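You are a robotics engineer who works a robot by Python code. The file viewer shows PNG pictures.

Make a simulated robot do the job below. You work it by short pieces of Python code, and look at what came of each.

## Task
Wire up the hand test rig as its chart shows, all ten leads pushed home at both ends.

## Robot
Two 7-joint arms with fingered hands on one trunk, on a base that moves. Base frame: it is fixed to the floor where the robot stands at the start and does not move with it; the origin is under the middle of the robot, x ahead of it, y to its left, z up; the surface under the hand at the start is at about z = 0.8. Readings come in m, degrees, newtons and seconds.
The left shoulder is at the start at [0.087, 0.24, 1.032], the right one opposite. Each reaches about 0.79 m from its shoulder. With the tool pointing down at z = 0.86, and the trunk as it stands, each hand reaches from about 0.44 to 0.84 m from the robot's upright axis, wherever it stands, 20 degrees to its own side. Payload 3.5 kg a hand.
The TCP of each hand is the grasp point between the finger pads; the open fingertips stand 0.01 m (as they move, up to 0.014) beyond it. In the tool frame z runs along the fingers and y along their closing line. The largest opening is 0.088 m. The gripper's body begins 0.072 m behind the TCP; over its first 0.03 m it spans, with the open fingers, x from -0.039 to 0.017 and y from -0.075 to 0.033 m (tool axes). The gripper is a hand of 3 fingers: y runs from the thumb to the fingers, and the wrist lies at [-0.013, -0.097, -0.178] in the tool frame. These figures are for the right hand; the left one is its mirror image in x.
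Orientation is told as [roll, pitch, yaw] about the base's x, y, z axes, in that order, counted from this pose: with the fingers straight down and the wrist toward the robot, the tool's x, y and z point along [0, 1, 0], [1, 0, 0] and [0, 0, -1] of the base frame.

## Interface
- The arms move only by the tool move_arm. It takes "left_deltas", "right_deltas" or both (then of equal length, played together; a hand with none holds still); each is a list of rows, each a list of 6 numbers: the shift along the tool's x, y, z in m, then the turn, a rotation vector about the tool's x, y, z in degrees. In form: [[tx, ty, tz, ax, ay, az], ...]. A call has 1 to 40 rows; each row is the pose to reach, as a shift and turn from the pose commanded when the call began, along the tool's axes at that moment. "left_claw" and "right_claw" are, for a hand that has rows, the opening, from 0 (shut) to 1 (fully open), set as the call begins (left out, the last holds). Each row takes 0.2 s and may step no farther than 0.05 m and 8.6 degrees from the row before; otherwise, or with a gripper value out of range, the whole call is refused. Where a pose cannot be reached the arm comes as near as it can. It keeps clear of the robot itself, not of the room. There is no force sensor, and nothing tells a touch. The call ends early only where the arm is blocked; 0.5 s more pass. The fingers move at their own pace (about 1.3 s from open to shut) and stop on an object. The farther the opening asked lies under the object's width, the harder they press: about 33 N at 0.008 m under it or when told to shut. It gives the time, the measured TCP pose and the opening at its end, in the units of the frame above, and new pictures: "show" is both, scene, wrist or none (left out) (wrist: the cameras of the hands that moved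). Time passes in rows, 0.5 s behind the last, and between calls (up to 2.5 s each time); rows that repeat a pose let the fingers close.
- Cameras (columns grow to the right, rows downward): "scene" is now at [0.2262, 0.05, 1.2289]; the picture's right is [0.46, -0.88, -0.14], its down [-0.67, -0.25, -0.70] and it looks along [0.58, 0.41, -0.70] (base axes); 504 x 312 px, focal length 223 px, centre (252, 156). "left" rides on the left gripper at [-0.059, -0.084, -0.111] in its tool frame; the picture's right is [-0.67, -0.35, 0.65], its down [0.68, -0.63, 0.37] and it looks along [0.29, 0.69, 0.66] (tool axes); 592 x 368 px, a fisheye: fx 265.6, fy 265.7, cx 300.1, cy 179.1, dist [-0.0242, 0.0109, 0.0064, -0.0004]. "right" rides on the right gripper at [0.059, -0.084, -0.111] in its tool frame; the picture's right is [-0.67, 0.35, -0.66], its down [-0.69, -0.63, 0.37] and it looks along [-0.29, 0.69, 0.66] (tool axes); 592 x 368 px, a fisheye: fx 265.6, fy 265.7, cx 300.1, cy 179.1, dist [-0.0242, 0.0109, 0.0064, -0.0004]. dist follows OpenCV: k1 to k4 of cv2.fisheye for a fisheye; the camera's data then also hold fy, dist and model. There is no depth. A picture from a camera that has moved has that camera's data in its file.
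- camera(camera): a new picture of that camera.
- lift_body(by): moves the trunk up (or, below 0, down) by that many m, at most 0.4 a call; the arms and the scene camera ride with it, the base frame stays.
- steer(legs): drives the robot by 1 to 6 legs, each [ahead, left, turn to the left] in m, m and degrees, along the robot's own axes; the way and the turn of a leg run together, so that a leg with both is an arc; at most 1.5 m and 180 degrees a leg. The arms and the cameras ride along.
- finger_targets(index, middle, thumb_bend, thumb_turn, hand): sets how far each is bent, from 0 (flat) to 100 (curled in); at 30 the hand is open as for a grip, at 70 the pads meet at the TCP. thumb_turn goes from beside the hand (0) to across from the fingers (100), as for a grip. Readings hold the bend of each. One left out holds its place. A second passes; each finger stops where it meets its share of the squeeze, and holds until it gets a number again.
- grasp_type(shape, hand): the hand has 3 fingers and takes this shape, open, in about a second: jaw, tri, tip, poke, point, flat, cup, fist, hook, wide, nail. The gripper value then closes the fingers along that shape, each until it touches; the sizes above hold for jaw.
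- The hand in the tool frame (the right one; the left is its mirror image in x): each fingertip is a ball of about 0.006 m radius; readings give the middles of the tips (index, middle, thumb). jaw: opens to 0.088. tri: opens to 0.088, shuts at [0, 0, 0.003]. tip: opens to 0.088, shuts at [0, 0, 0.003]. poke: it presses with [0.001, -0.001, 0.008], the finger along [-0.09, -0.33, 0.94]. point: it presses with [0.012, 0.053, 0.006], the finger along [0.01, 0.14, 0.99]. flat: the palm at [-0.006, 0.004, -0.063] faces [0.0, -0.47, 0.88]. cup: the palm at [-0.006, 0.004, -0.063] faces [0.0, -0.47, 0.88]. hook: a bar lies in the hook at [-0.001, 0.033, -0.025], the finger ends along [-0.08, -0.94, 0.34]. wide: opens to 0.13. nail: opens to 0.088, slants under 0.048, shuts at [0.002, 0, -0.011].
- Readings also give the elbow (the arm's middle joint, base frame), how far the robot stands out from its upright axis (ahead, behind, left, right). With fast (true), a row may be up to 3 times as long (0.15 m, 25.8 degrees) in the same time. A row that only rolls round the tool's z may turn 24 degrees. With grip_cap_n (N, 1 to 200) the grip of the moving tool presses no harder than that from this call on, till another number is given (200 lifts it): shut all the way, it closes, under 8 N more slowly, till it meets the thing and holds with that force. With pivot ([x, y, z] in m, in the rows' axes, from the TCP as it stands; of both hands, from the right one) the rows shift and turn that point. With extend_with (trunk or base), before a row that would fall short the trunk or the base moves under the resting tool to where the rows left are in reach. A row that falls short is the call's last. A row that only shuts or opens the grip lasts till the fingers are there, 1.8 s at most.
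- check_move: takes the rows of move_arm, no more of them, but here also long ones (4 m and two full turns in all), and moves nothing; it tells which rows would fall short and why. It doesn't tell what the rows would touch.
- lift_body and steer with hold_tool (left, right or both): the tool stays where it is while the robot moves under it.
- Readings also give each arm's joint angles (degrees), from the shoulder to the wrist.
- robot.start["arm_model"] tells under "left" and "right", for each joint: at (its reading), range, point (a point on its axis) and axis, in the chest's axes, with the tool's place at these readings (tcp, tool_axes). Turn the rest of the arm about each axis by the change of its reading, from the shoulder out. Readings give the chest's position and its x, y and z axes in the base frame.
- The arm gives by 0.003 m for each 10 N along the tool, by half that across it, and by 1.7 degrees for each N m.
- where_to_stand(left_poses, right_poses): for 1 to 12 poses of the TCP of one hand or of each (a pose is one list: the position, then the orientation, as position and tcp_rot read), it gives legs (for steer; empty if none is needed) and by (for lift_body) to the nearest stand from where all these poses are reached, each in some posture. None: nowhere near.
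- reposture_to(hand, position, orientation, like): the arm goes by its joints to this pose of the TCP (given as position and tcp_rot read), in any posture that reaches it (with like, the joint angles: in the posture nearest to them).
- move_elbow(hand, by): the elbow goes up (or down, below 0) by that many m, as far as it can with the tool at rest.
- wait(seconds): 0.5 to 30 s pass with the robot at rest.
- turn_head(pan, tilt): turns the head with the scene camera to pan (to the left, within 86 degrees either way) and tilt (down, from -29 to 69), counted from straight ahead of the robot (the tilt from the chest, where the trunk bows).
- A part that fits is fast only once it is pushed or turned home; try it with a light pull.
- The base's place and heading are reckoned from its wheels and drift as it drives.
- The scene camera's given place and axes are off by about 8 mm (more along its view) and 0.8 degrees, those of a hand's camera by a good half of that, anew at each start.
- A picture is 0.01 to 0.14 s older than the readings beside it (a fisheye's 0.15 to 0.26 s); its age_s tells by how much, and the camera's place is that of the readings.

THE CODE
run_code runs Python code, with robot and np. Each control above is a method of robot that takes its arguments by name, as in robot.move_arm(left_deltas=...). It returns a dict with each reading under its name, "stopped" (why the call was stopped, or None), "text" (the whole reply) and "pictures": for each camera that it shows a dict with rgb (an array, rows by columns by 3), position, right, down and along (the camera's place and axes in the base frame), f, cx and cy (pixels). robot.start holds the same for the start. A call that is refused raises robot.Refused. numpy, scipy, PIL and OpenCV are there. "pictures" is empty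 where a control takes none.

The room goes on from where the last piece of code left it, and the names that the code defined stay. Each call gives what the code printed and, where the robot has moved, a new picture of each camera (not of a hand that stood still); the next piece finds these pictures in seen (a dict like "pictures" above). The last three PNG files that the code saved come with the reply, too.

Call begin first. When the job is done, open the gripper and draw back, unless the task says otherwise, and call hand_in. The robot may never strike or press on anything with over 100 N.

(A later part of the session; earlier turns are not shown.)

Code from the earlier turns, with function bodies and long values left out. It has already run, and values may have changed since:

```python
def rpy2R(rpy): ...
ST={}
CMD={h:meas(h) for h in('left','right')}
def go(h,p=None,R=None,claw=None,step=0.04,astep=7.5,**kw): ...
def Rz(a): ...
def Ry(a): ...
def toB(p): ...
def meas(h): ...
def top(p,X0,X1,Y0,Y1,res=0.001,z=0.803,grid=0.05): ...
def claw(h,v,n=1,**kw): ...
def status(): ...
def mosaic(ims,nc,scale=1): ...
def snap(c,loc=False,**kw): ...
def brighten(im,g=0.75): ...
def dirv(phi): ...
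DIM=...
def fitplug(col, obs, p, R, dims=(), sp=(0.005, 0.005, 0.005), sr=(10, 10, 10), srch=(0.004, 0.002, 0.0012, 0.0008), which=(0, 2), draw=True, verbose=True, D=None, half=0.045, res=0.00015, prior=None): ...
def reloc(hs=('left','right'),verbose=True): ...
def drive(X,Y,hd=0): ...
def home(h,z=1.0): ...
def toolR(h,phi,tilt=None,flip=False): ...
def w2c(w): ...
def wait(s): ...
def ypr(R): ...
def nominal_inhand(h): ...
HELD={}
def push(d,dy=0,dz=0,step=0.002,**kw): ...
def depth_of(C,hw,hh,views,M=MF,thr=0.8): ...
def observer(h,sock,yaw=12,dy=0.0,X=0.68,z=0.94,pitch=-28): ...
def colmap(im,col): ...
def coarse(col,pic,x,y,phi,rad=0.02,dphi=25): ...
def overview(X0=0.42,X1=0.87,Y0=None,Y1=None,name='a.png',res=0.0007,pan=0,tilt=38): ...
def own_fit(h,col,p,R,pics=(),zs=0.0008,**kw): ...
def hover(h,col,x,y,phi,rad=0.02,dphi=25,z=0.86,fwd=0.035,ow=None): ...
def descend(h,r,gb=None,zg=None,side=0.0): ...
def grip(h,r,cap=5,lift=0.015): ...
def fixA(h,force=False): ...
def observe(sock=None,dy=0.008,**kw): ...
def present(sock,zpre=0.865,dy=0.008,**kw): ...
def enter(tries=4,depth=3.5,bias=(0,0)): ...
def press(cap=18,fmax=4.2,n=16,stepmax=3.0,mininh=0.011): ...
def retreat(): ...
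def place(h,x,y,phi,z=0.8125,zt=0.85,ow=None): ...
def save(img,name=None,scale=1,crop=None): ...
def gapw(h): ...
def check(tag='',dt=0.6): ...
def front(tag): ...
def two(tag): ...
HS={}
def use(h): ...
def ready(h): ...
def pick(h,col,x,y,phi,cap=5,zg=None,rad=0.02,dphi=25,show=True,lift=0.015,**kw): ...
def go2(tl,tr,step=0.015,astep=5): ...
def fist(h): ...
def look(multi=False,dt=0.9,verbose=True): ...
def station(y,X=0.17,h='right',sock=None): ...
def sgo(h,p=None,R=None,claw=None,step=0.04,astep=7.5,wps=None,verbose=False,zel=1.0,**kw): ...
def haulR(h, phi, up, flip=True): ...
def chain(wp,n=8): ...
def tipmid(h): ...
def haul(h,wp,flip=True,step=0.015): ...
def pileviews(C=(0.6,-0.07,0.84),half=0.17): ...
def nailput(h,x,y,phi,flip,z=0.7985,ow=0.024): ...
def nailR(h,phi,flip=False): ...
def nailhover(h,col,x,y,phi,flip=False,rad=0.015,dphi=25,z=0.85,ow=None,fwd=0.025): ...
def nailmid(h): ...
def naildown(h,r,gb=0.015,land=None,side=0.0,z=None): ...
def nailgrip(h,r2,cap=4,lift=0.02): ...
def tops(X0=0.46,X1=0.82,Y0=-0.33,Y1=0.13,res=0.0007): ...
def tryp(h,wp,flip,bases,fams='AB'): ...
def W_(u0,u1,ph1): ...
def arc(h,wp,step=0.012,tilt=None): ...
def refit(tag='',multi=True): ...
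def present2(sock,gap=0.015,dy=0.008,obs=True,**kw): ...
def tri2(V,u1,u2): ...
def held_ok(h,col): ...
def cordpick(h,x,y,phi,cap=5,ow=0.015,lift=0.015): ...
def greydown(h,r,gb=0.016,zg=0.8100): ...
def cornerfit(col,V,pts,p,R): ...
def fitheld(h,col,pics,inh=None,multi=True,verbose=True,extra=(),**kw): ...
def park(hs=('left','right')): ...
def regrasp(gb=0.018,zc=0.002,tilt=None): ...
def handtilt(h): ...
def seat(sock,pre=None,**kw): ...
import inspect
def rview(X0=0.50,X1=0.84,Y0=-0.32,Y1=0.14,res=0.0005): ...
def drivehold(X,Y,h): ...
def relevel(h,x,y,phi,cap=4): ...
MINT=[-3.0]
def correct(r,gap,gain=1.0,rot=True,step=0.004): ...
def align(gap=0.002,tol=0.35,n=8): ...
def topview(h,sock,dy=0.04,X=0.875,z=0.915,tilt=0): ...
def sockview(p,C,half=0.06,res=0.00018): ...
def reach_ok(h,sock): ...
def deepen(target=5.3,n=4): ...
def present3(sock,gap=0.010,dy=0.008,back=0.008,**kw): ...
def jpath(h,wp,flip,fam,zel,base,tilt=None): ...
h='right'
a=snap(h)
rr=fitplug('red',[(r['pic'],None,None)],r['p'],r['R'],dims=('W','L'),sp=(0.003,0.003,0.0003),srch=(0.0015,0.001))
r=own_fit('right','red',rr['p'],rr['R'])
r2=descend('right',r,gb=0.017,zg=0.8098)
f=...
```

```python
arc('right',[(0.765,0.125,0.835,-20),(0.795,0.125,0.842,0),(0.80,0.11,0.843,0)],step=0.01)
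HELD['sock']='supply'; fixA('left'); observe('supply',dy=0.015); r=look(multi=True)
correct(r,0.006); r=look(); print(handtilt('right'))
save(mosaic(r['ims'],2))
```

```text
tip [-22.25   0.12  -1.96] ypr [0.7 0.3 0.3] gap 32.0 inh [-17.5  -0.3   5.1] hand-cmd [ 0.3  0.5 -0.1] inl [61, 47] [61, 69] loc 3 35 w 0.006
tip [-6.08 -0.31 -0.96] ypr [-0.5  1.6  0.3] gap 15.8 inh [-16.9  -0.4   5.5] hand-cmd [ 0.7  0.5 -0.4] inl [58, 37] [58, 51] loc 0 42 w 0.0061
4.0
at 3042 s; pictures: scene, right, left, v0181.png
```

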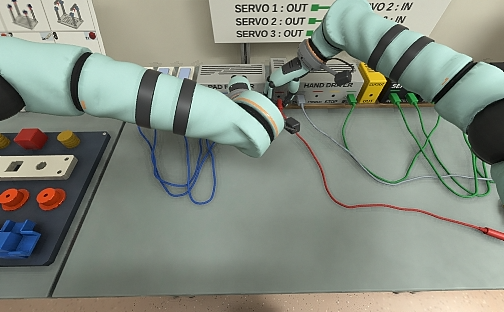

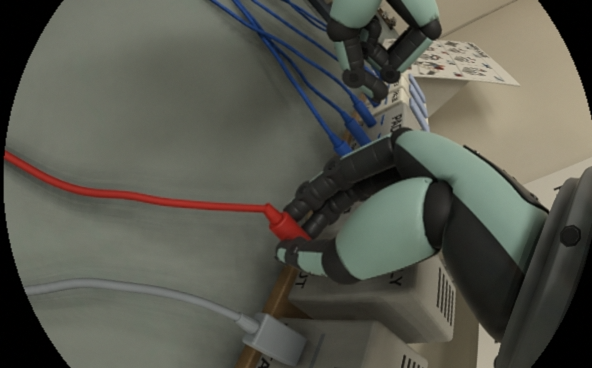

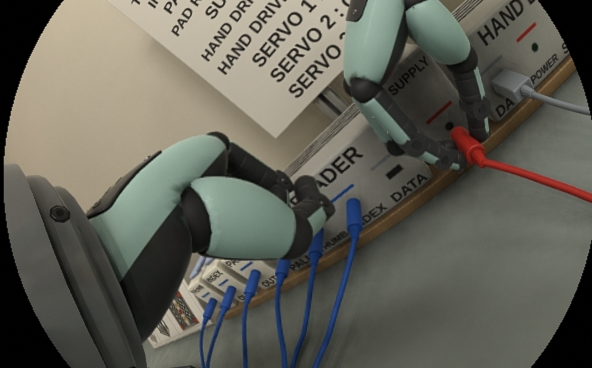

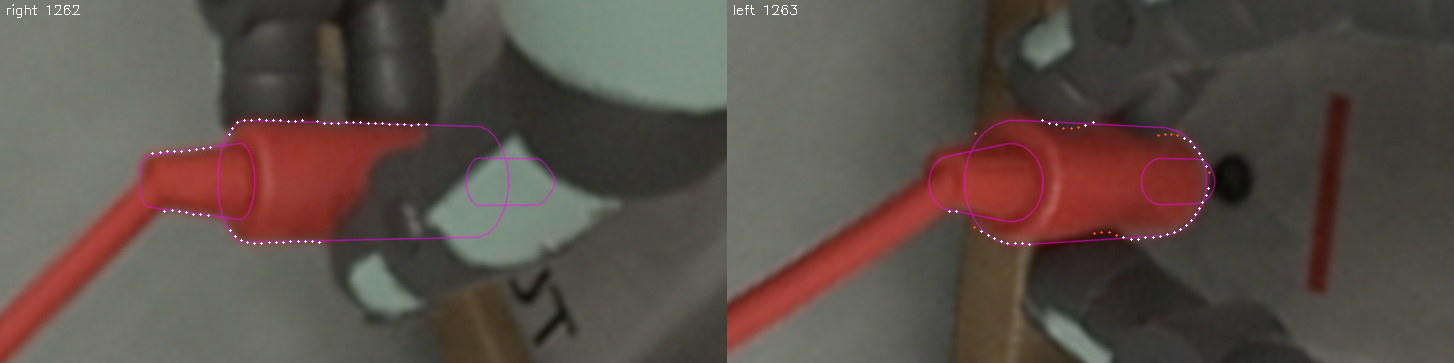

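```python
pi,Ri=HELD['inh']; Ri2=CMD['right'][1].T@Rz(-2.5)@CMD['right'][1]@Ri; HELD['inh']=(pi,Ri2); r=look(multi=True); i0=r['ims']
ok=enter(tries=2,depth=3.5,bias=(0,0.4)); print(ok,handtilt('right'))
save(mosaic(i0+HELD['r']['ims'],2))
```

```text
tip [-6.08 -0.28 -0.97] ypr [-0.5  1.6  0.3] gap 15.8 inh [-16.9  -0.3   5.5] hand-cmd [ 0.7  0.5 -0.4] inl [61, 37] [61, 51] loc 0 42 w 0.0061
tip [-1.86 -1.81 -0.7 ] ypr [-0.9 -1.8  0.3] gap 11.6 inh [-17.5   0.1   5.8] hand-cmd [ 0.3 -1.5 -0.9] inl [60, 40] [60, 59] loc 0 41 w 0.0061
tip [-2.24  0.72 -0.22] ypr [0.9 1.4 0.4] gap 11.9 inh [-16.9  -0.3   5.6] hand-cmd [ 0.6 -0.6 -1.1] inl [58, 28] [58, 46] loc 0 40 w 0.0061
tip [-2.09  0.6  -0.2 ] ypr [-0.7 -1.3  0.5] gap 11.8 inh [-17.5   0.2   6.1] hand-cmd [-0.1 -0.7 -1. ] inl [59, 38] [59, 52] loc 0 39 w 0.0061
tip [-2.02 -0.67  0.76] ypr [ 0.  -0.2  0.5] gap 11.7 inh [-17.6   0.4   6.3] hand-cmd [-0.2 -1.8 -0. ] inl [60, 32] [60, 41] loc 0 39 w 0.0061
tip [-2.4  0.1  0.3] ypr [0.2 0.5 0.5] gap 12.1 inh [-17.3  -0.2   5.7] hand-cmd [-0.3 -0.9 -0.4] inl [60, 35] [61, 51] loc 0 41 w 0.0061
tip [ 2.34 -0.42  1.  ] ypr [-2.7 -0.4  0.5] gap 7.3 inh [-15.4  -1.2   5. ] hand-cmd [-0.5  0.2 -0.6] inl [61, 45] [62, 63] loc 0 40 w 0.0056
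True 3.85508845619318
at 3058 s; pictures: scene, right, v0182.png
```

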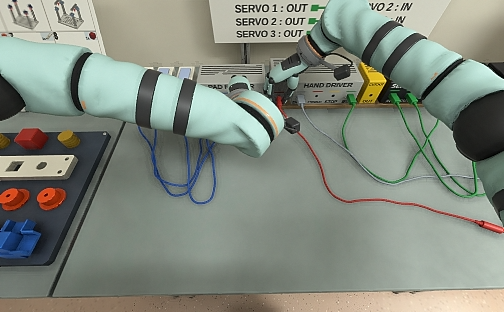

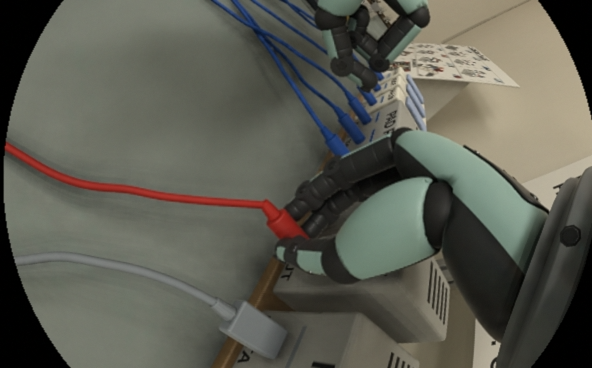

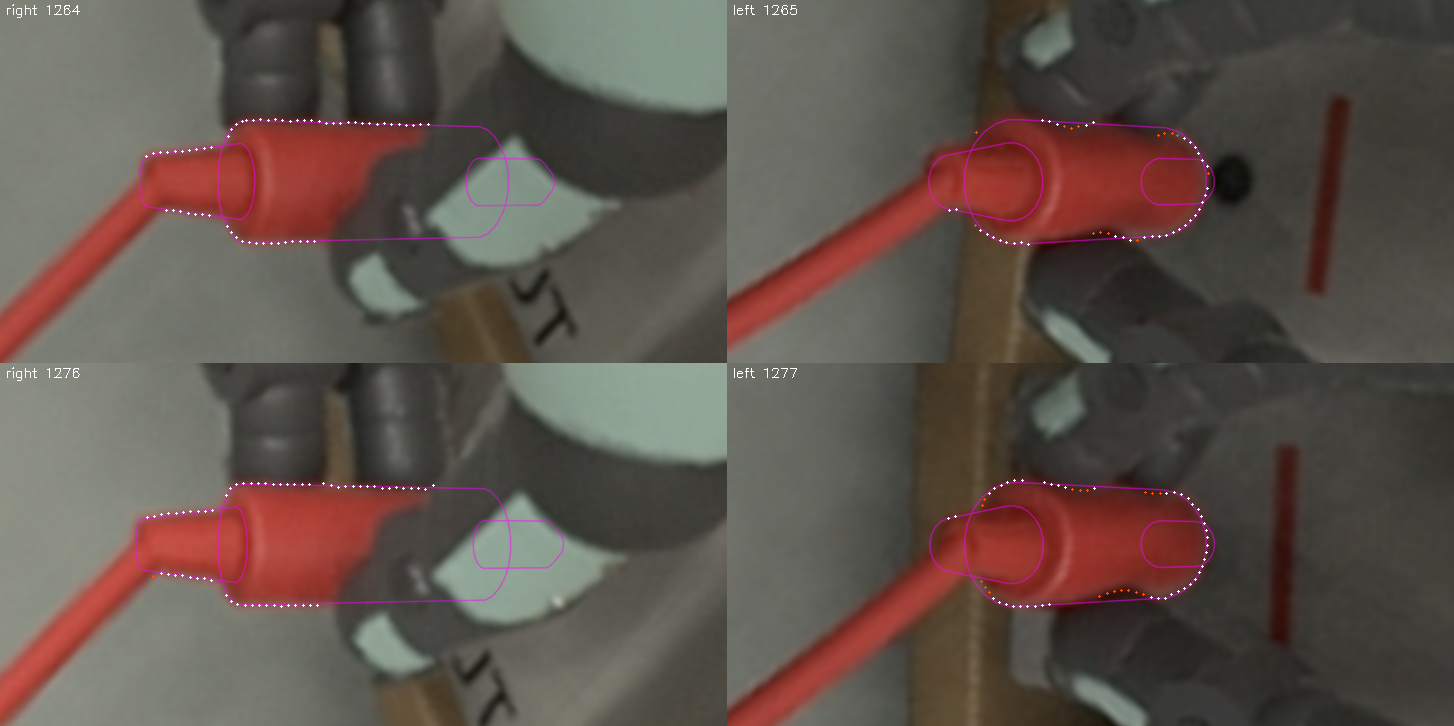

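```python
claw('right',0,n=2,grip_cap_n=7,verbose=False); r=push(2.5,-0.5,0); r=push(2.0,0,0)
save(mosaic(HELD['r']['ims'],2))
```

```text
tip [3.32 0.12 1.19] ypr [-1.8 -1.5  0.5] gap 6.4 inh [-13.5  -0.6   5. ] hand-cmd [-0.2  0.5 -0.5] inl [57, 38] [67, 59] loc 0 39 w 0.0052
tip [ 5.02 -0.22  0.62] ypr [-1.9 -4.6  0.5] gap 4.6 inh [-14.1   0.3   5.8] hand-cmd [-1.1 -0.8 -0.8] inl [53, 30] [60, 45] loc 0 38 w 0.0051
at 3063 s; pictures: scene, right, v0183.png
```

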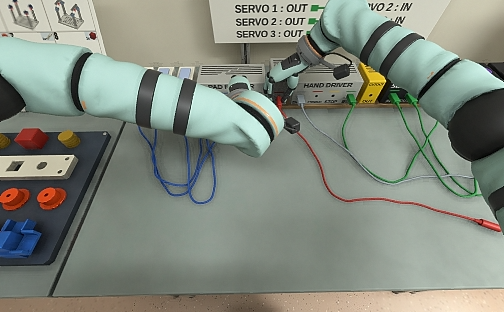

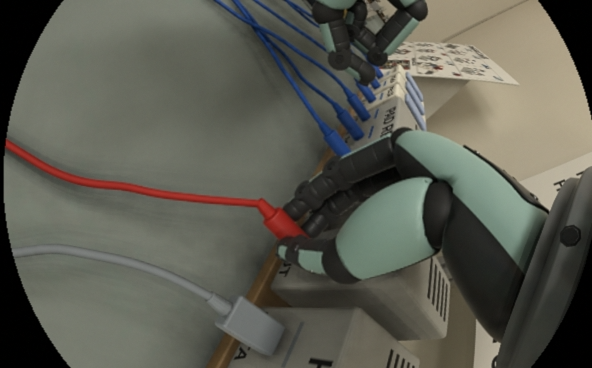

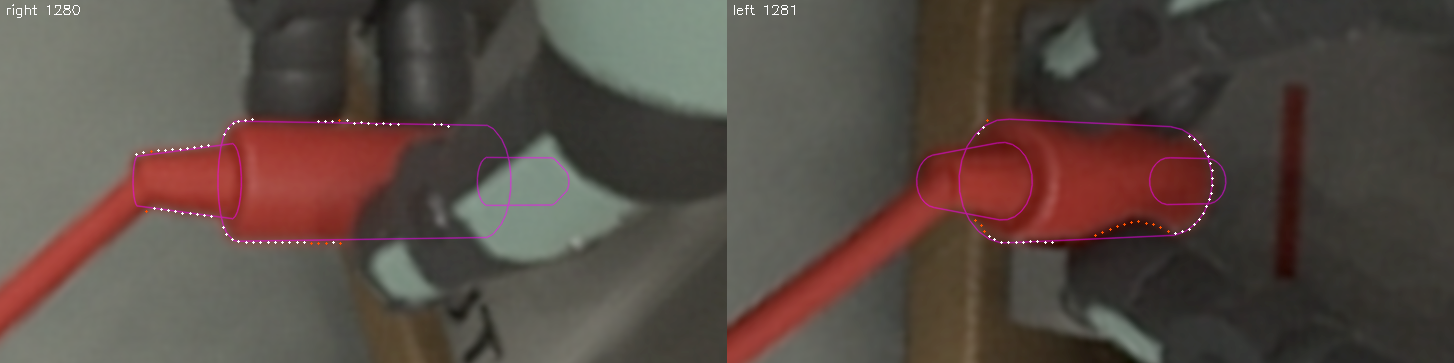

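```python
r=regrasp(gb=0.020,zc=0.002,tilt=7)
if r['e'][0]>3.0 and np.abs(r['e'][1:]).max()<2:
    g=press(cap=16,fmax=4.2); print('gap',g)
save(mosaic(HELD['r']['ims'],2))
```

```text
tip [ 4.76 -0.36  0.9 ] ypr [-2.  -6.   0.5] gap 4.9 inh [-19.6  -0.9   1.9] hand-cmd [ 1.  -0.5 -0.2] inl [53, 65] [71, 69] loc 0 35 w 0.024
grip point err [ 0.4 -0.1 -0.3]
tip [ 4.75 -0.39  0.93] ypr [-2.4 -5.8  0.4] gap 4.9 inh [-19.5  -0.6   1.8] hand-cmd [ 1.1 -0.8 -0.2] inl [53, 58] [57, 59] loc 0 40 w 0.0091
tip [ 4.49 -0.42  1.06] ypr [-3.2 -5.1  0.6] gap 5.2 inh [-19.2  -0.6   1.6] hand-cmd [ 1.1 -0.7 -0.2] inl [55, 41] [57, 51] loc 0 40 w 0.0085
tip [ 4.94 -0.37  0.61] ypr [-2.8 -3.4  0.6] gap 4.7 inh [-18.5  -0.1   2.4] hand-cmd [-0.8 -0.6 -0.2] inl [56, 42] [56, 53] loc 0 39 w 0.0083
tip [ 5.12 -0.4   0.57] ypr [-4.7 -0.8  0.7] gap 4.6 inh [-16.7  -1.3   2. ] hand-cmd [-1.8  1.4 -0.5] inl [59, 46] [59, 52] loc 0 41 w 0.0082
tip [ 5.17 -0.72  0.98] ypr [-6.5 -2.8  0.7] gap 4.5 inh [-15.6  -1.9   1. ] hand-cmd [-3.5  2.7 -1.4] inl [57, 46] [64, 59] loc 0 41 w 0.0077
tip [ 9.33 -0.6   0.33] ypr [-1.7 -1.1  0.5] gap 0.4 inh [-16.3  -0.    2.2] hand-cmd [-3.3  0.9 -1.2] inl [54, 31] [58, 55] loc 0 39 w 0.0085
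tip [11.24 -0.55 -0.23] ypr [-0.4 -1.2  0.5] gap -1.5 inh [-17.7   0.2   2.3] hand-cmd [-3.9  0.7 -2. ] inl [33, 45] [48, 53] loc 0 38 w 0.0078
tip [ 9.2  -0.44  0.82] ypr [-0.3 -1.4  0.5] gap 0.5 inh [-14.9  -0.2   1.5] hand-cmd [-4.3  1.2 -1.7] inl [59, 47] [62, 60] loc 0 39 w 0.0077
tip [ 9.32 -0.26  0.76] ypr [-0.3 -0.4  0.5] gap 0.4 inh [-13.9  -0.3   1.7] hand-cmd [-4.4  1.6 -1.5] inl [62, 51] [66, 57] loc 0 38 w 0.0079
bottomed, gap 0.38 defl 5.5
tip [ 9.28 -0.07  0.52] ypr [ 0.3 -0.1  0.6] gap 0.4 inh [-13.4   0.8   3.2] hand-cmd [ 0.3  0.6 -0.1] inl [61, 63] [72, 68] loc 1 35 w 0.021
gap 0.42266368821264333
at 3089 s; pictures: scene, right, v0184.png
```

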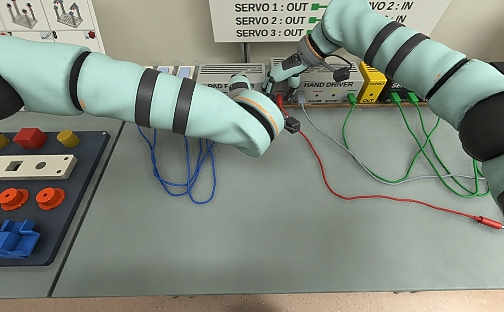

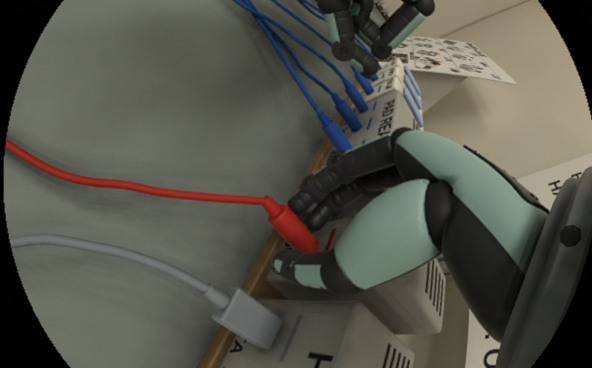

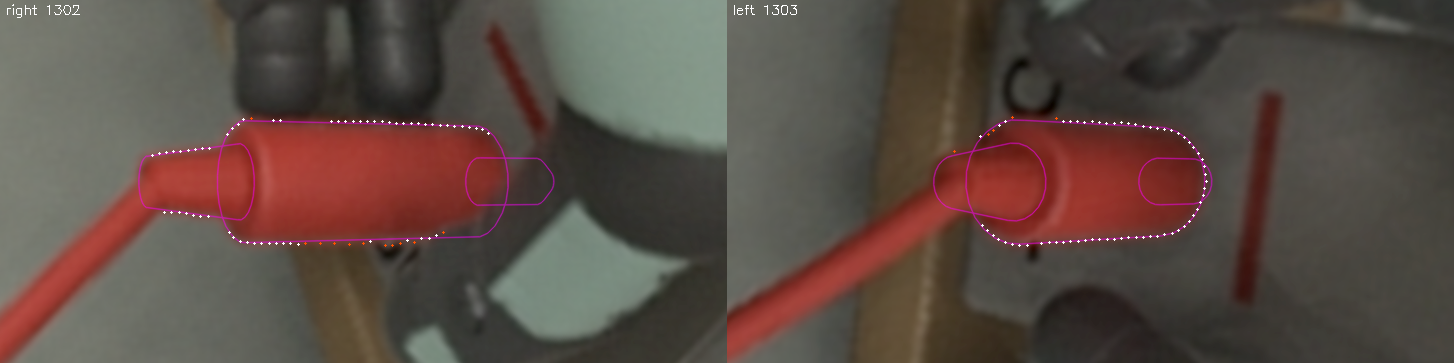

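```python
f=retreat(); HELD.clear(); HS.clear(); park()
drive(-0.03,0.03,0); sgo('right',[0.60,-0.10,0.93],rpy2R([0,-22,0])); reloc(('right',))
sgo('right',[0.52,-0.25,0.92],toolR('right',-100)); save(tops(0.40,0.87,-0.45,0.25))
r=hover('right','red',0.50,-0.25,-108,rad=0.025,dphi=25,ow=0.023)
print(r['p'],ypr(r['R']),r['ninl']); save(mosaic(r['ims'],1)); status()
```

```text
SEATED supply [ 0.26 -0.13  0.08] [0.1 0.2 0.6] [63, 67] [64, 68]
loc right 1306 n 59 / 59 face 16 med 0.03 d mm [-2.6 -4.   0.4] deg [ 0.   -0.03 -0.08] sd [0.11 0.27 0.32]
reloc: base [-0.0304  0.032  -0.291 ] -> [-0.0329  0.0288 -0.3701]
fit red p [ 0.5245 -0.2659  0.8079] ypr [-115.     0.1    0. ] sd mm [0.39 0.22 0.58] deg [0.13 1.51 1.12] inl [116] of [116] {}
coarse score 0.11
[ 0.5245 -0.2659  0.8079] [-114.9677    0.1185    0.0104] [116]
left [0.4427 0.2529 0.9991] [ -0.3 -14.9 -25.2] cmderr [ 0.7 -0.1  1.2] w 0.0808 fist q [113.7, 108.7, -78.7, 139.2, 94.8, -54.0, 59.0] elb [0.135 0.546 1.143]
right [ 0.4892 -0.2839  0.8589] [ -3.9   0.1 -17.9] cmderr [ 0.  -0.7 -1.1] w 0.0226 tri q [85.5, 90.0, -69.7, 126.4, 83.6, -90.3, 107.7] elb [ 0.213 -0.474  1.085]
base [-0.0329  0.0288 -0.3701] chest [0.0253 0.0311 1.0375] t 3107.3
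at 3107 s; pictures: scene, right, left, v0185.png, v0186.png
```

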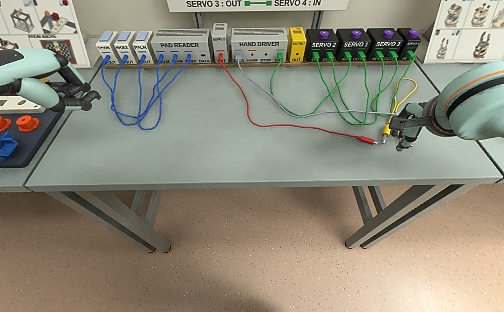

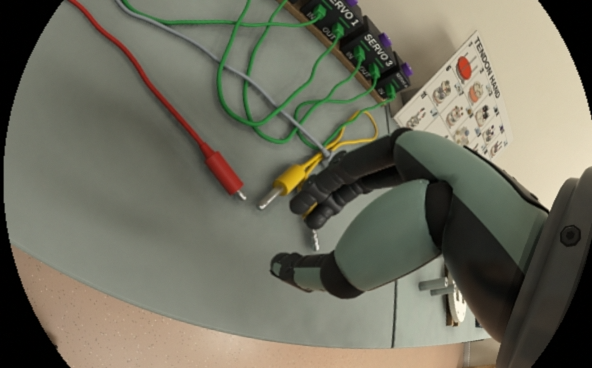

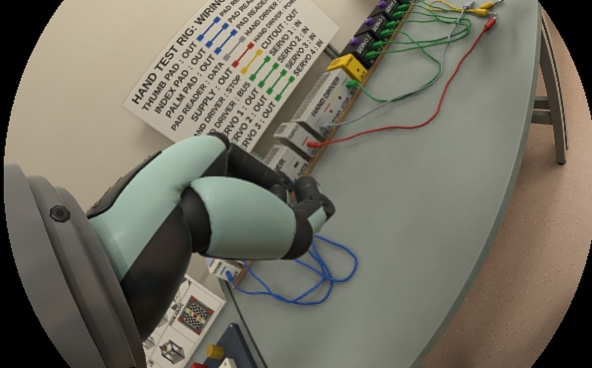

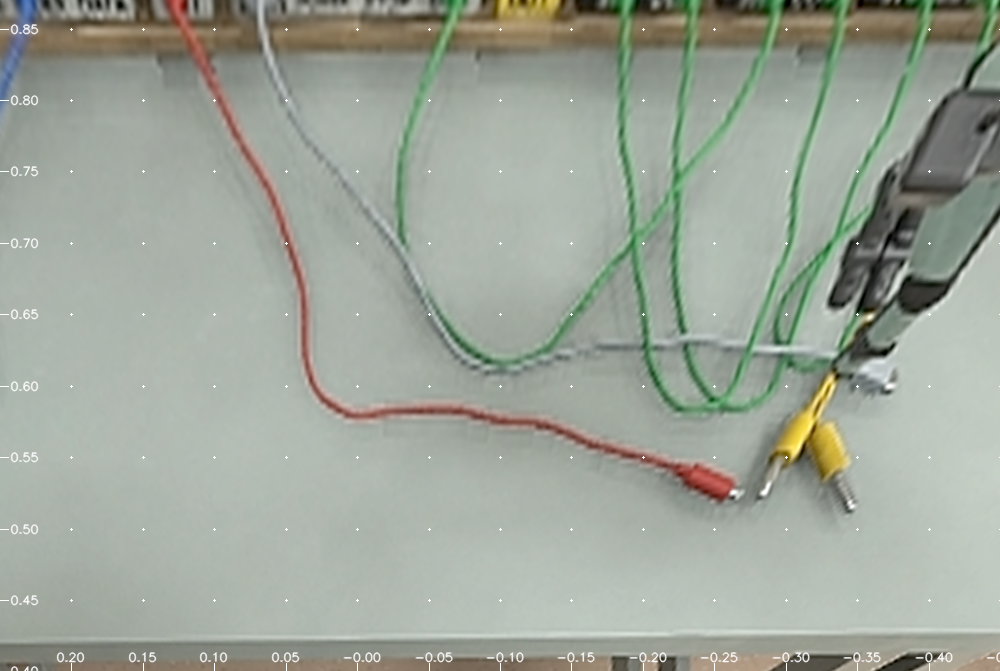

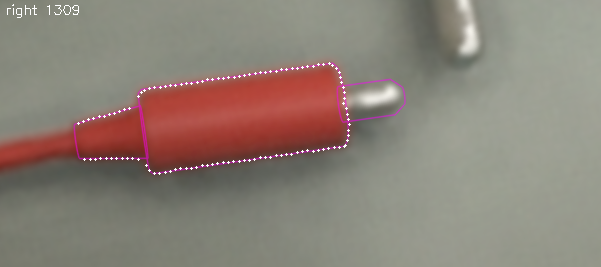

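```python
r2=descend('right',r,gb=0.018,zg=0.8096); print(meas('right')[0])
f=grip('right',r2,cap=3.5,lift=0.012); HS['right']=dict(HELD)
arc('right',[(0.555,-0.215,0.845,-100),(0.63,-0.135,0.86,-65),(0.705,-0.05,0.855,-35)],step=0.012); f1=refit(multi=False); print(ST['right_fingertips'])
save(mosaic(f['ims']+f1['ims'],2)); save(tops(0.40,0.87,-0.35,0.30))
```

```text
fit red p [ 0.5249 -0.2654  0.8081] ypr [-112.5    3.4    0.1] sd mm [0.43 0.43 0.55] deg [0.01 1.86 1.47] inl [84] of [85] {}
xy error mm [0.9 1.9 0. ]
[ 0.5326 -0.2499  0.8109]
w 0.0081 [[0.0075, 0.0075, 0.0047], [-0.0066, 0.008, 0.0029], [0.0003, -0.0145, 0.0023]] inh [-16.8  -2.6   3.8] ypr [-113.2    1.8   -0.2] inl [61] [61]
 w 0.008 centre [-1.9 -3.3  2.2] axis [-0.99  0.05  0.11] ypr [-32.5   2.1   0. ] [62] [62]
[[0.0075, 0.0075, 0.0047], [-0.0066, 0.008, 0.0029], [0.0003, -0.0145, 0.0023]]
at 3122 s; pictures: scene, right, v0187.png, v0188.png
```

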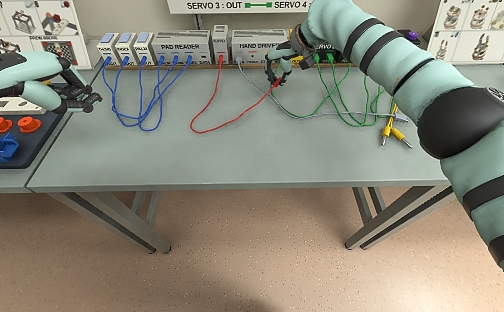

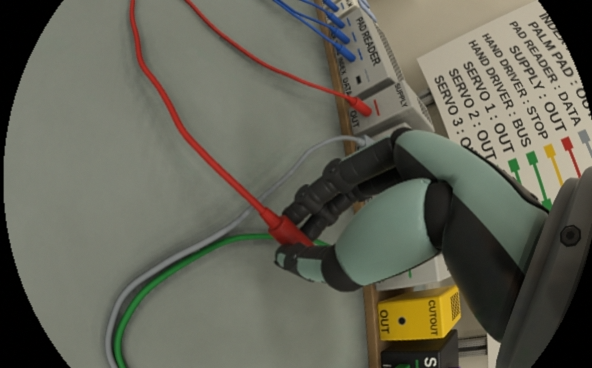

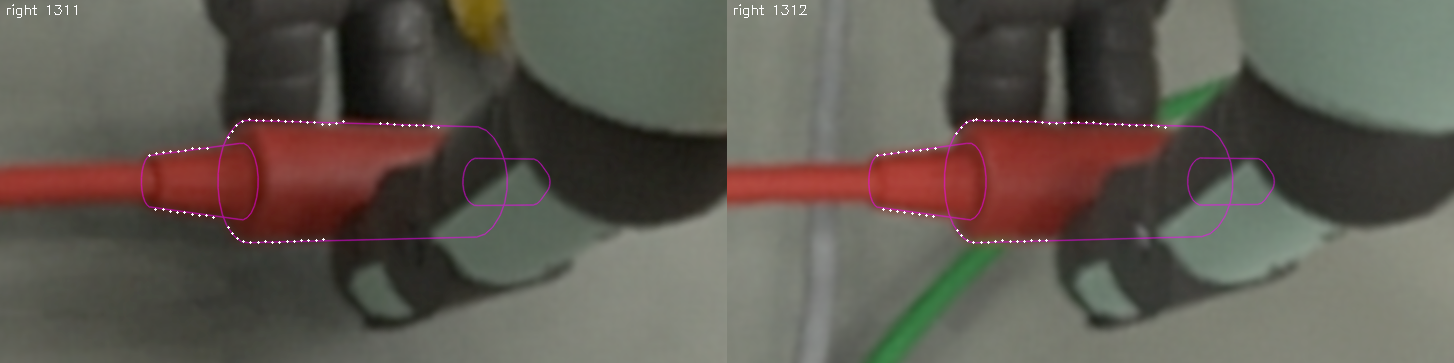

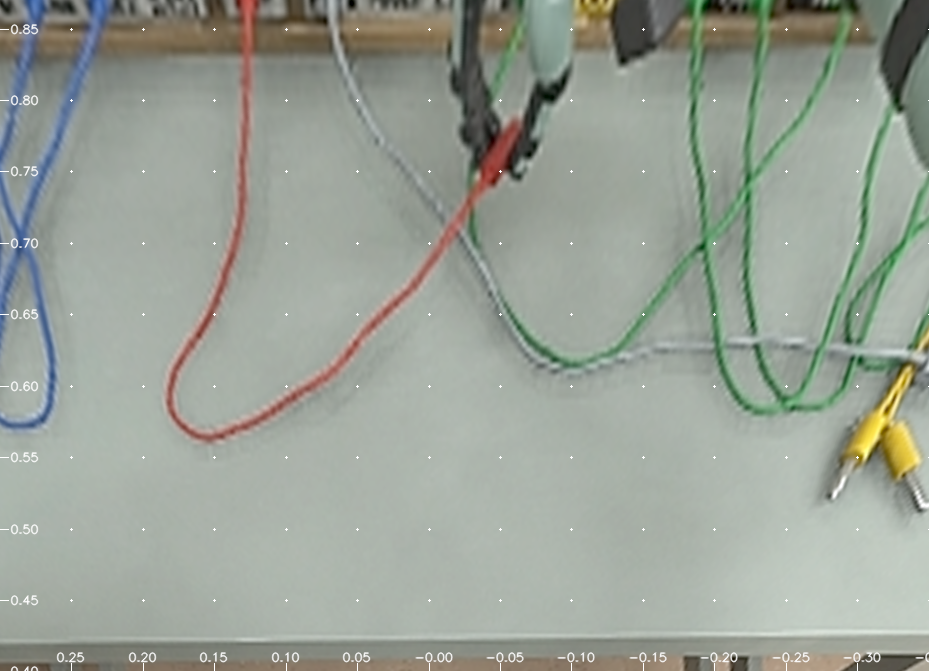

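```python
drivehold(0.165,0.10,'right')
arc('right',[(0.765,0.005,0.852,-10)],step=0.012)
sgo('left',[0.74,0.20,0.925],rpy2R([0,-22,-12])); reloc(('left',))
arc('right',[(0.80,0.0141,0.844,0)],step=0.01)
HELD['sock']='dPOWER'; observe('dPOWER',dy=0.012); r=look(multi=True)
correct(r,0.006); r=look(); print(handtilt('right'))
save(mosaic(r['ims'],2))
```

```text
loc left 1314 n 45 / 45 face 14 med 0.03 d mm [3.1 1.2 0.6] deg [-0.03 -0.02  0.05] sd [0.06 0.15 0.16]
reloc: base [ 0.1661  0.1025 -0.8701] -> [ 0.1692  0.1033 -0.8189]
tip [-22.66  -3.44   2.24] ypr [-0.6 -3.7 -0.1] gap 32.3 inh [-17.2  -2.8   3.4] hand-cmd [ 0.3 -0.5  0.6] inl [63, 58] [64, 73] loc 16 41 w 0.0081
tip [-6.29  0.09  1.27] ypr [-0.1 -0.8 -0.1] gap 16.0 inh [-16.8  -2.8   3.1] hand-cmd [ 0.4 -0.4  1.5] inl [58, 47] [67, 63] loc 15 43 w 0.0081
0.3438393210088949
at 3141 s; pictures: scene, right, left, v0189.png
```

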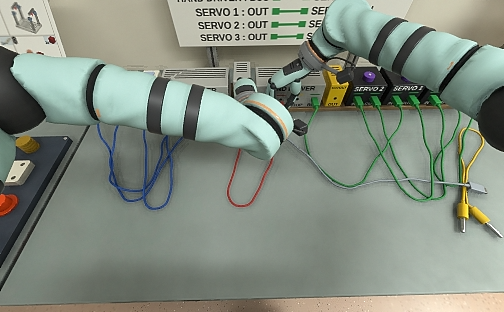

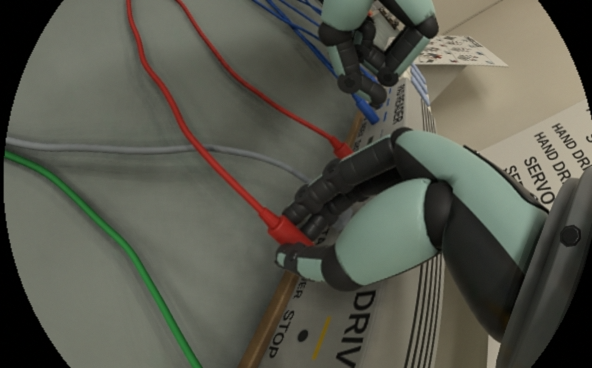

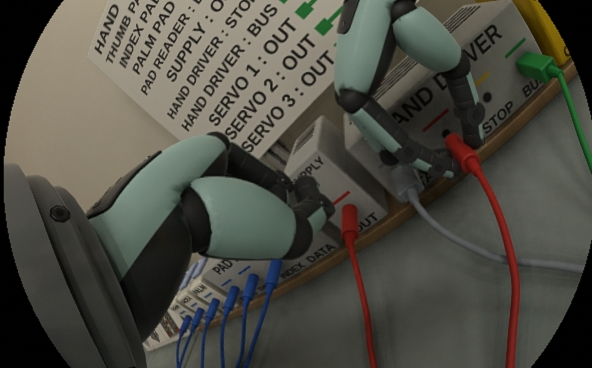

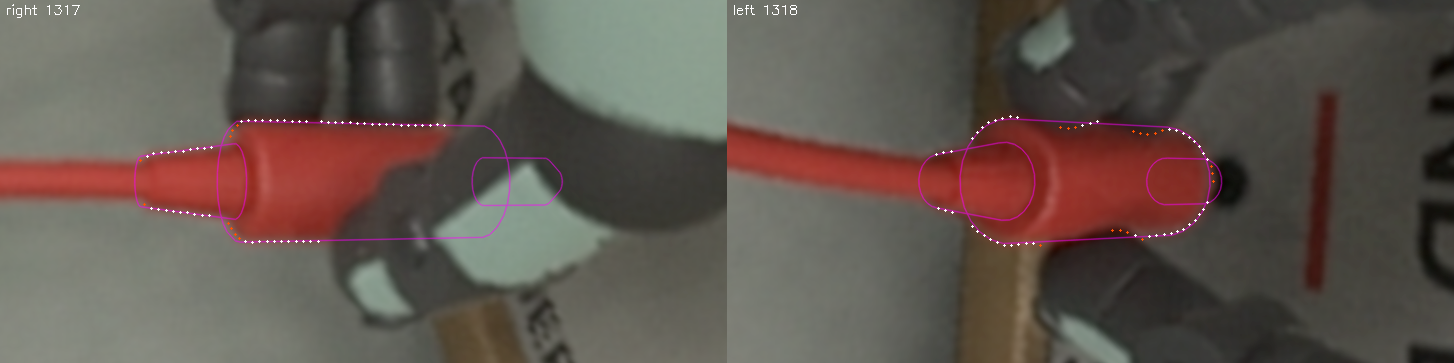

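```python
MINT[0]=0.0
ok=enter(tries=2,depth=3.5,bias=(0,0.4)); print(ok,handtilt('right'))
if ok:
    claw('right',0,n=2,grip_cap_n=8,verbose=False); deepen(target=4.5,n=3)
save(mosaic(HELD['r']['ims'],2))
```

```text
tip [-1.79  0.1   0.32] ypr [-0.2 -0.5 -0. ] gap 11.5 inh [-17.1  -2.8   3.3] hand-cmd [ 0.3 -0.3  1.7] inl [61, 44] [65, 54] loc 14 44 w 0.0081
tip [ 1.83 -0.37  1.05] ypr [-2.4 -4.4  0.1] gap 7.8 inh [-15.6  -3.4   2.6] hand-cmd [-0.9  0.2  0.9] inl [62, 50] [69, 63] loc 14 46 w 0.0066
tip [ 2.68 -0.33  1.  ] ypr [-2.  -6.8  0.1] gap 6.9 inh [-14.5  -3.1   2.5] hand-cmd [-0.3 -0.1  0.3] inl [64, 49] [64, 62] loc 14 44 w 0.0066
True 0.3438393210088949
tip [ 3.06 -0.09  0.66] ypr [ 1.2 -2.  -0.2] gap 6.6 inh [-14.4  -2.6   4.1] hand-cmd [-1.  -0.4  0.9] inl [51, 36] [51, 46] loc 12 44 w 0.0058
tip [3.61 0.02 0.56] ypr [-1.1 -5.9 -0. ] gap 6.0 inh [-13.   -2.9   5.8] hand-cmd [-1.5  0.1  1.3] inl [58, 36] [58, 45] loc 12 43 w 0.0052
tip [ 3.68 -0.7   1.04] ypr [-3.  -7.9  0.2] gap 5.9 inh [-11.6  -3.3   7.1] hand-cmd [-1.   0.4  1.4] inl [63, 42] [64, 47] loc 13 45 w 0.0054
at 3152 s; pictures: scene, right, v0190.png
```

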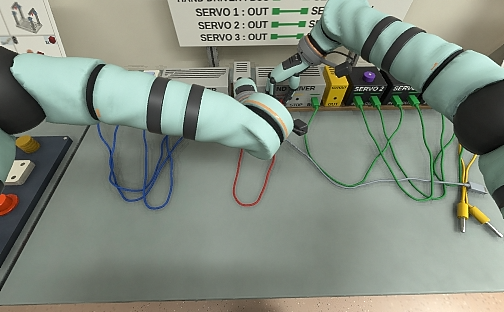

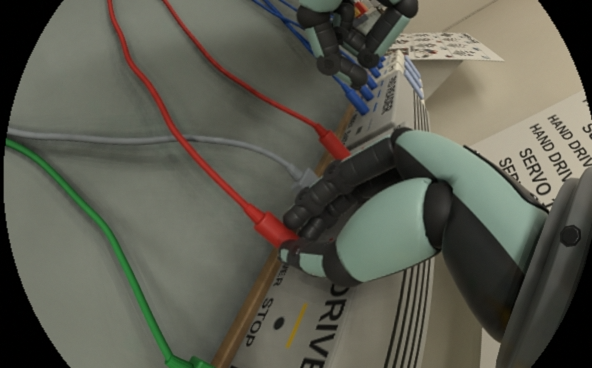

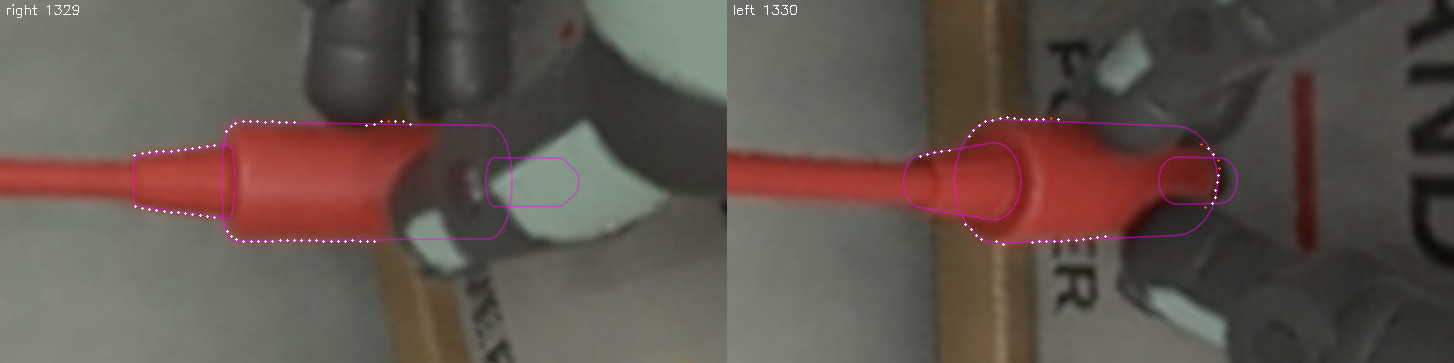

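```python
def quickregrasp(gb=0.020,zc=0.001,tilt=5,sag=0.001):
    h=HELD['h']; D=DIM[HELD['col']]; r=HELD['r']; p,Rp=r['p'].copy(),r['R'].copy()
    R=toolR(h,0,tilt); g=p-Rp[:,0]*gb-R[:,2]*zc-[0,0,sag]; off=r['T'][0]-CMD[h][0]; off[0]=HELD['b0']*1e-3; off[2]*=0.5
    claw(h,w2c(D['W']+0.007),n=2,verbose=False)
    go(h,g-off*0.7,R,step=0.005,astep=4,verbose=False)
    T=meas(h); HELD['inh']=(T[1].T@(p-T[0]),T[1].T@Rp); r=look(multi=True,dt=0.5)
    c=r['T'][1].T@(r['p']-r['R'][:,0]*gb-r['T'][0]); e=c-[0,0,zc]; print('grip point err',(e*1e3).round(1))
    if r['e'][0]<1: return r
    if np.abs(e[1:]).max()>0.001: go(h,CMD[h][0]+r['T'][1]@e*0.8,None,step=0.003,verbose=False)
    claw(h,0,n=4,grip_cap_n=5,verbose=False); T=meas(h); HELD['inh']=(T[1].T@(r['p']-T[0]),T[1].T@r['R']); return look(multi=True)
r=quickregrasp(); save(mosaic(HELD['r']['ims'],2))
```

```text
tip [ 3.23 -0.4   0.75] ypr [-2.2 -7.1  0.2] gap 6.4 inh [-20.8   0.7  -0.4] hand-cmd [-1.  -1.3  0.8] inl [68, 69] [70, 70] loc 11 40 w 0.0224
grip point err [-0.8  1.4 -0.7]
tip [ 3.15 -0.29  0.88] ypr [-2.5 -5.6  0.2] gap 6.5 inh [-19.8  -1.3  -0.6] hand-cmd [-0.8 -0.3  0.4] inl [57, 66] [57, 69] loc 13 43 w 0.0103
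at 3158 s; pictures: scene, right, v0191.png
```

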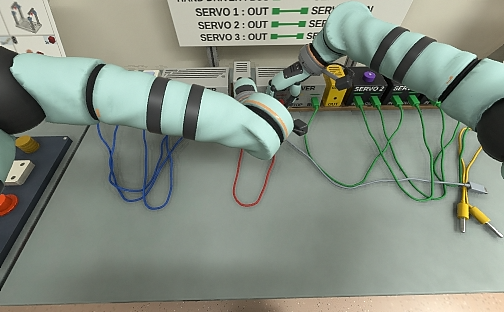

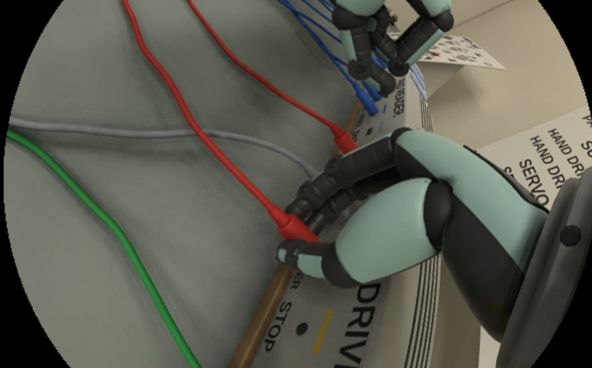

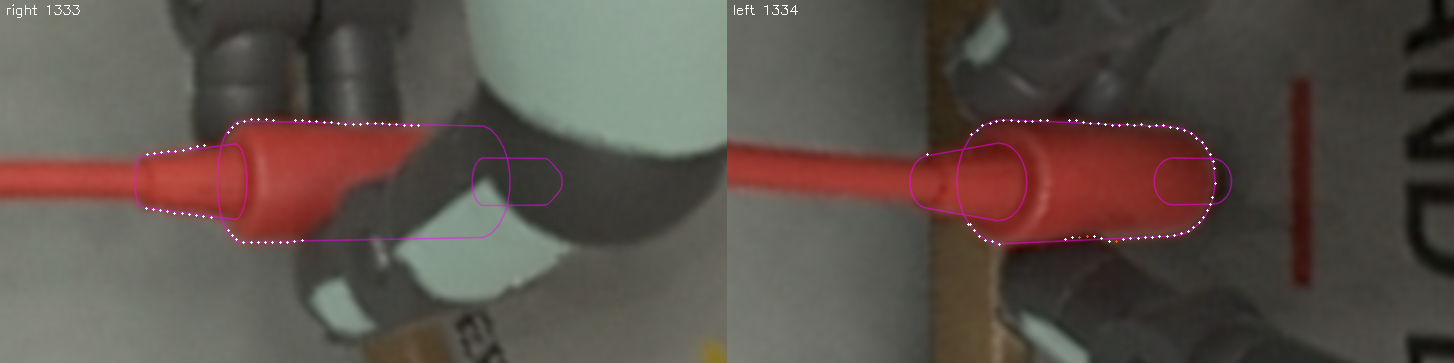

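```python
r=push(0,-0.9,2.4); HELD['b0']=(r['T'][0]-CMD['right'][0])[0]*1e3+0.3
g=press(cap=17,fmax=4.6); print('gap',g)
save(mosaic(HELD['r']['ims'],2))
```

```text
tip [ 3.4  -0.32  0.75] ypr [-2.1  0.5  0.2] gap 6.3 inh [-19.5  -0.9   1.4] hand-cmd [-0.4  0.1  1. ] inl [57, 64] [57, 65] loc 13 45 w 0.0102
tip [ 3.46 -0.38  0.75] ypr [-3.6  1.7  0.2] gap 6.2 inh [-19.8  -1.1   1.3] hand-cmd [-0.6  0.5  1.1] inl [56, 54] [57, 60] loc 13 46 w 0.0083
tip [ 4.92 -0.43  0.75] ypr [-2.5  1.1  0.2] gap 4.8 inh [-19.   -0.5   1. ] hand-cmd [-1.4  0.3  1.1] inl [54, 55] [54, 62] loc 12 45 w 0.0086
tip [ 8.55 -0.15  0.64] ypr [2.3 0.5 0.2] gap 1.1 inh [-18.4   0.3   0.7] hand-cmd [-0.1 -0.5  0.9] inl [59, 53] [59, 58] loc 14 44 w 0.0078
tip [ 9.26 -0.23  0.64] ypr [0.9 0.4 0.3] gap 0.4 inh [-17.3  -0.3   0.8] hand-cmd [-1.3 -0.2  1.2] inl [56, 54] [58, 60] loc 14 45 w 0.0071
tip [ 9.23 -0.46  0.83] ypr [-1.6 -0.7  0.2] gap 0.5 inh [-14.4   0.4  -0.2] hand-cmd [-1.4 -0.8  0.5] inl [60, 63] [63, 67] loc 13 44 w 0.0074
tip [ 9.33 -0.46  0.71] ypr [-1.8 -0.3  0.2] gap 0.4 inh [-13.8   0.3  -0.1] hand-cmd [-3.6 -0.5  0.4] inl [58, 60] [60, 64] loc 13 43 w 0.0081
tip [ 9.32 -0.43  0.66] ypr [-1.8 -0.3  0.2] gap 0.4 inh [-12.6   0.8  -0.4] hand-cmd [-3.7 -0.7  0.1] inl [60, 60] [62, 65] loc 15 43 w 0.0082
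tip [ 9.47 -0.42  0.62] ypr [-1.8 -0.3  0.2] gap 0.2 inh [-12.5   0.9  -0.5] hand-cmd [-4.6 -0.6  0. ] inl [61, 62] [62, 64] loc 15 43 w 0.0082
bottomed, gap 0.23 defl 4.5
tip [ 9.52 -0.24  0.2 ] ypr [-0.7  0.7  0.1] gap 0.2 inh [-12.6   3.4   0.5] hand-cmd [-1.2 -3.   0.7] inl [84, 69] [91, 71] loc 12 41 w 0.0227
gap 0.18116372046228513
at 3176 s; pictures: scene, right, v0192.png
```

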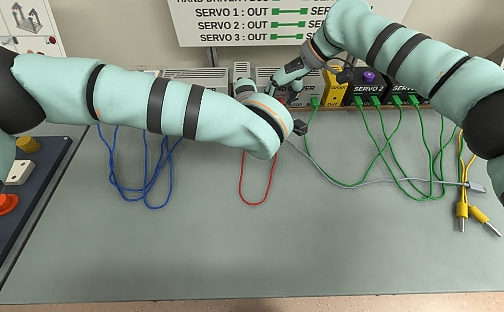

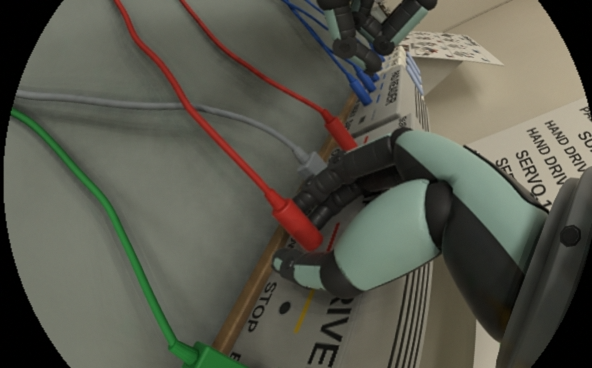

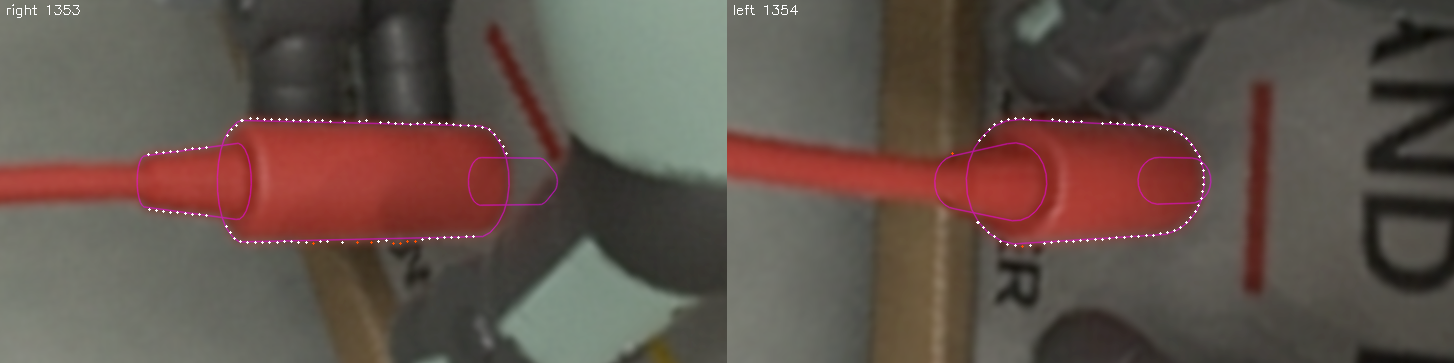

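```python
f=retreat(); HELD.clear(); HS.clear(); park()
drive(0.03,-0.12,0); sgo('right',[0.64,-0.22,0.93],rpy2R([0,-22,0])); reloc(('right',))
sgo('right',[0.60,-0.42,0.88],toolR('right',-100)); wait(0.8); a=snap('right')
save(brighten(top(a,0.48,0.80,-0.50,-0.18,res=0.00035,z=0.806))); status()
```

```text
SEATED dPOWER [ 0.05 -0.26  0.12] [-1.1  0.9  0.1] [73, 74] [74, 76]
loc right 1357 n 39 / 39 face 15 med 0.03 d mm [-1.9 -3.6  0.6] deg [-0.02  0.1  -0.03] sd [0.11 0.31 0.3 ]
reloc: base [ 0.0357 -0.1149 -0.3189] -> [ 0.0338 -0.1182 -0.353 ]
left [0.5095 0.1039 1.0012] [  0.1 -15.  -24.6] cmderr [ 0.8 -0.2 -0.2] w 0.0808 fist q [105.5, 108.4, -69.3, 138.8, 95.9, -55.2, 59.6] elb [0.201 0.393 1.14 ]
right [ 0.6037 -0.4209  0.8789] [-3.7 -0.2 -9.7] cmderr [ 3.7 -0.9 -1.1] w 0.0229 tri q [95.7, 86.1, -77.2, 116.5, 85.1, -81.4, 92.7] elb [ 0.304 -0.608  1.098]
base [ 0.0338 -0.1182 -0.353 ] chest [ 0.0919 -0.1206  1.0373] t 3193.5
at 3194 s; pictures: scene, right, left, v0193.png
```

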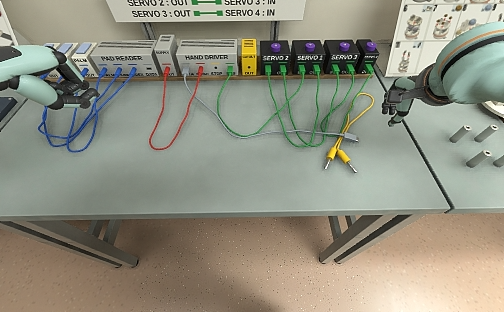

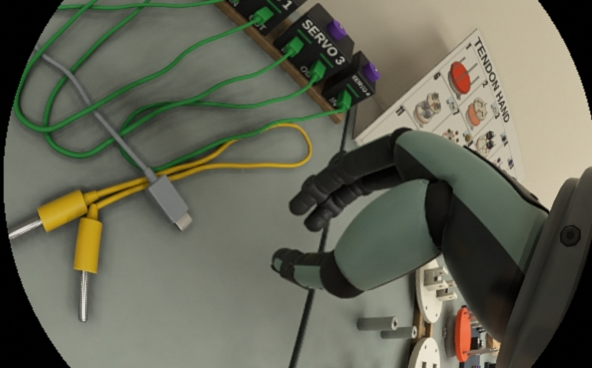

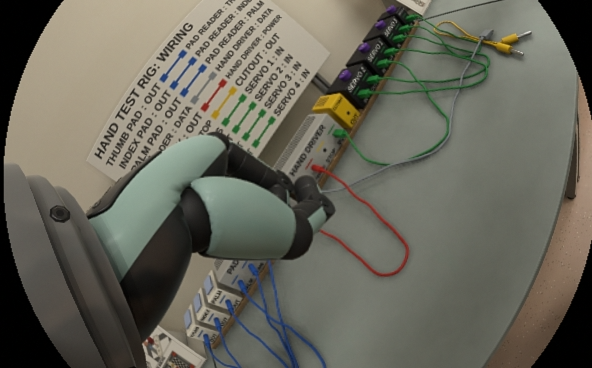

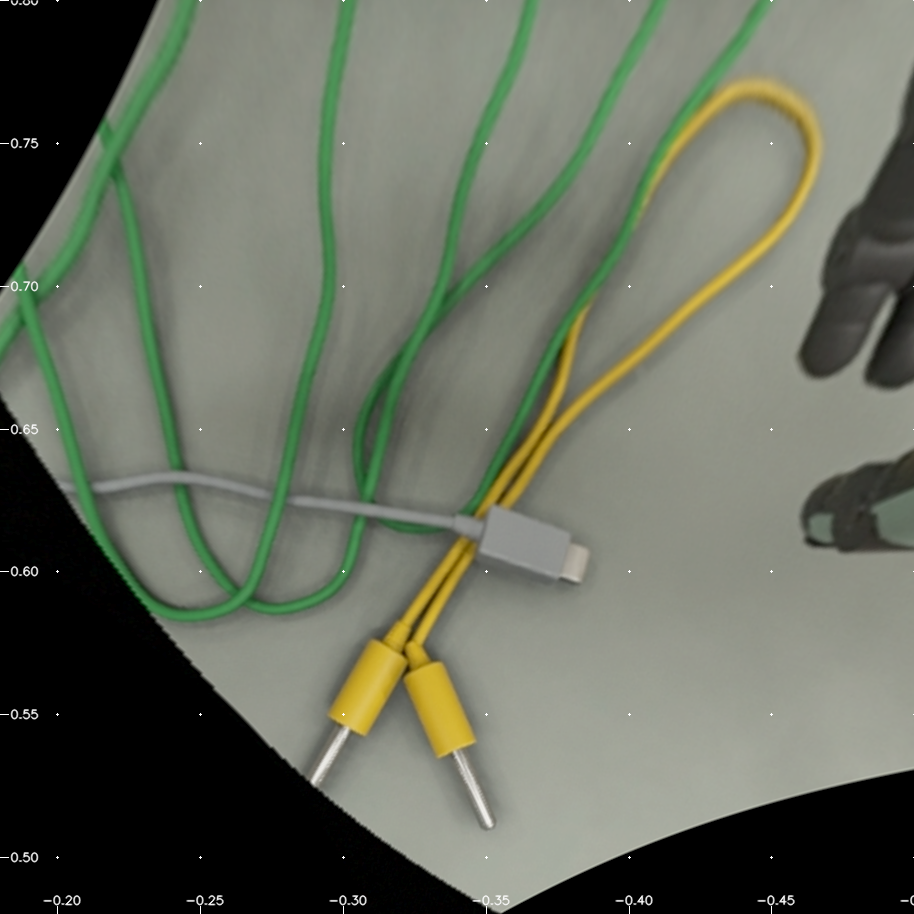

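```python
h='right'; phi=-108
sgo(h,np.array([0.61,-0.364,0.845])+dirv(phi)*0.028,toolR(h,phi),claw=w2c(0.027)); wait(0.9)
r=own_fit(h,'grey',[0.6045,-0.3775,0.8062],Rz(phi)@Ry(6),srch=(0.002,0.0012,0.001),sr=(4,4,4),zs=0.0005)
save(mosaic(r['ims'],1),scale=2)
```

```text
fit grey p [ 0.6043 -0.3767  0.8066] ypr [-105.9    9.6    0.1] sd mm [0.21 0.24 0.38] deg [2.09 1.54 0.89] inl [96] of [105] {}
at 3195 s; pictures: scene, right, v0194.png
```

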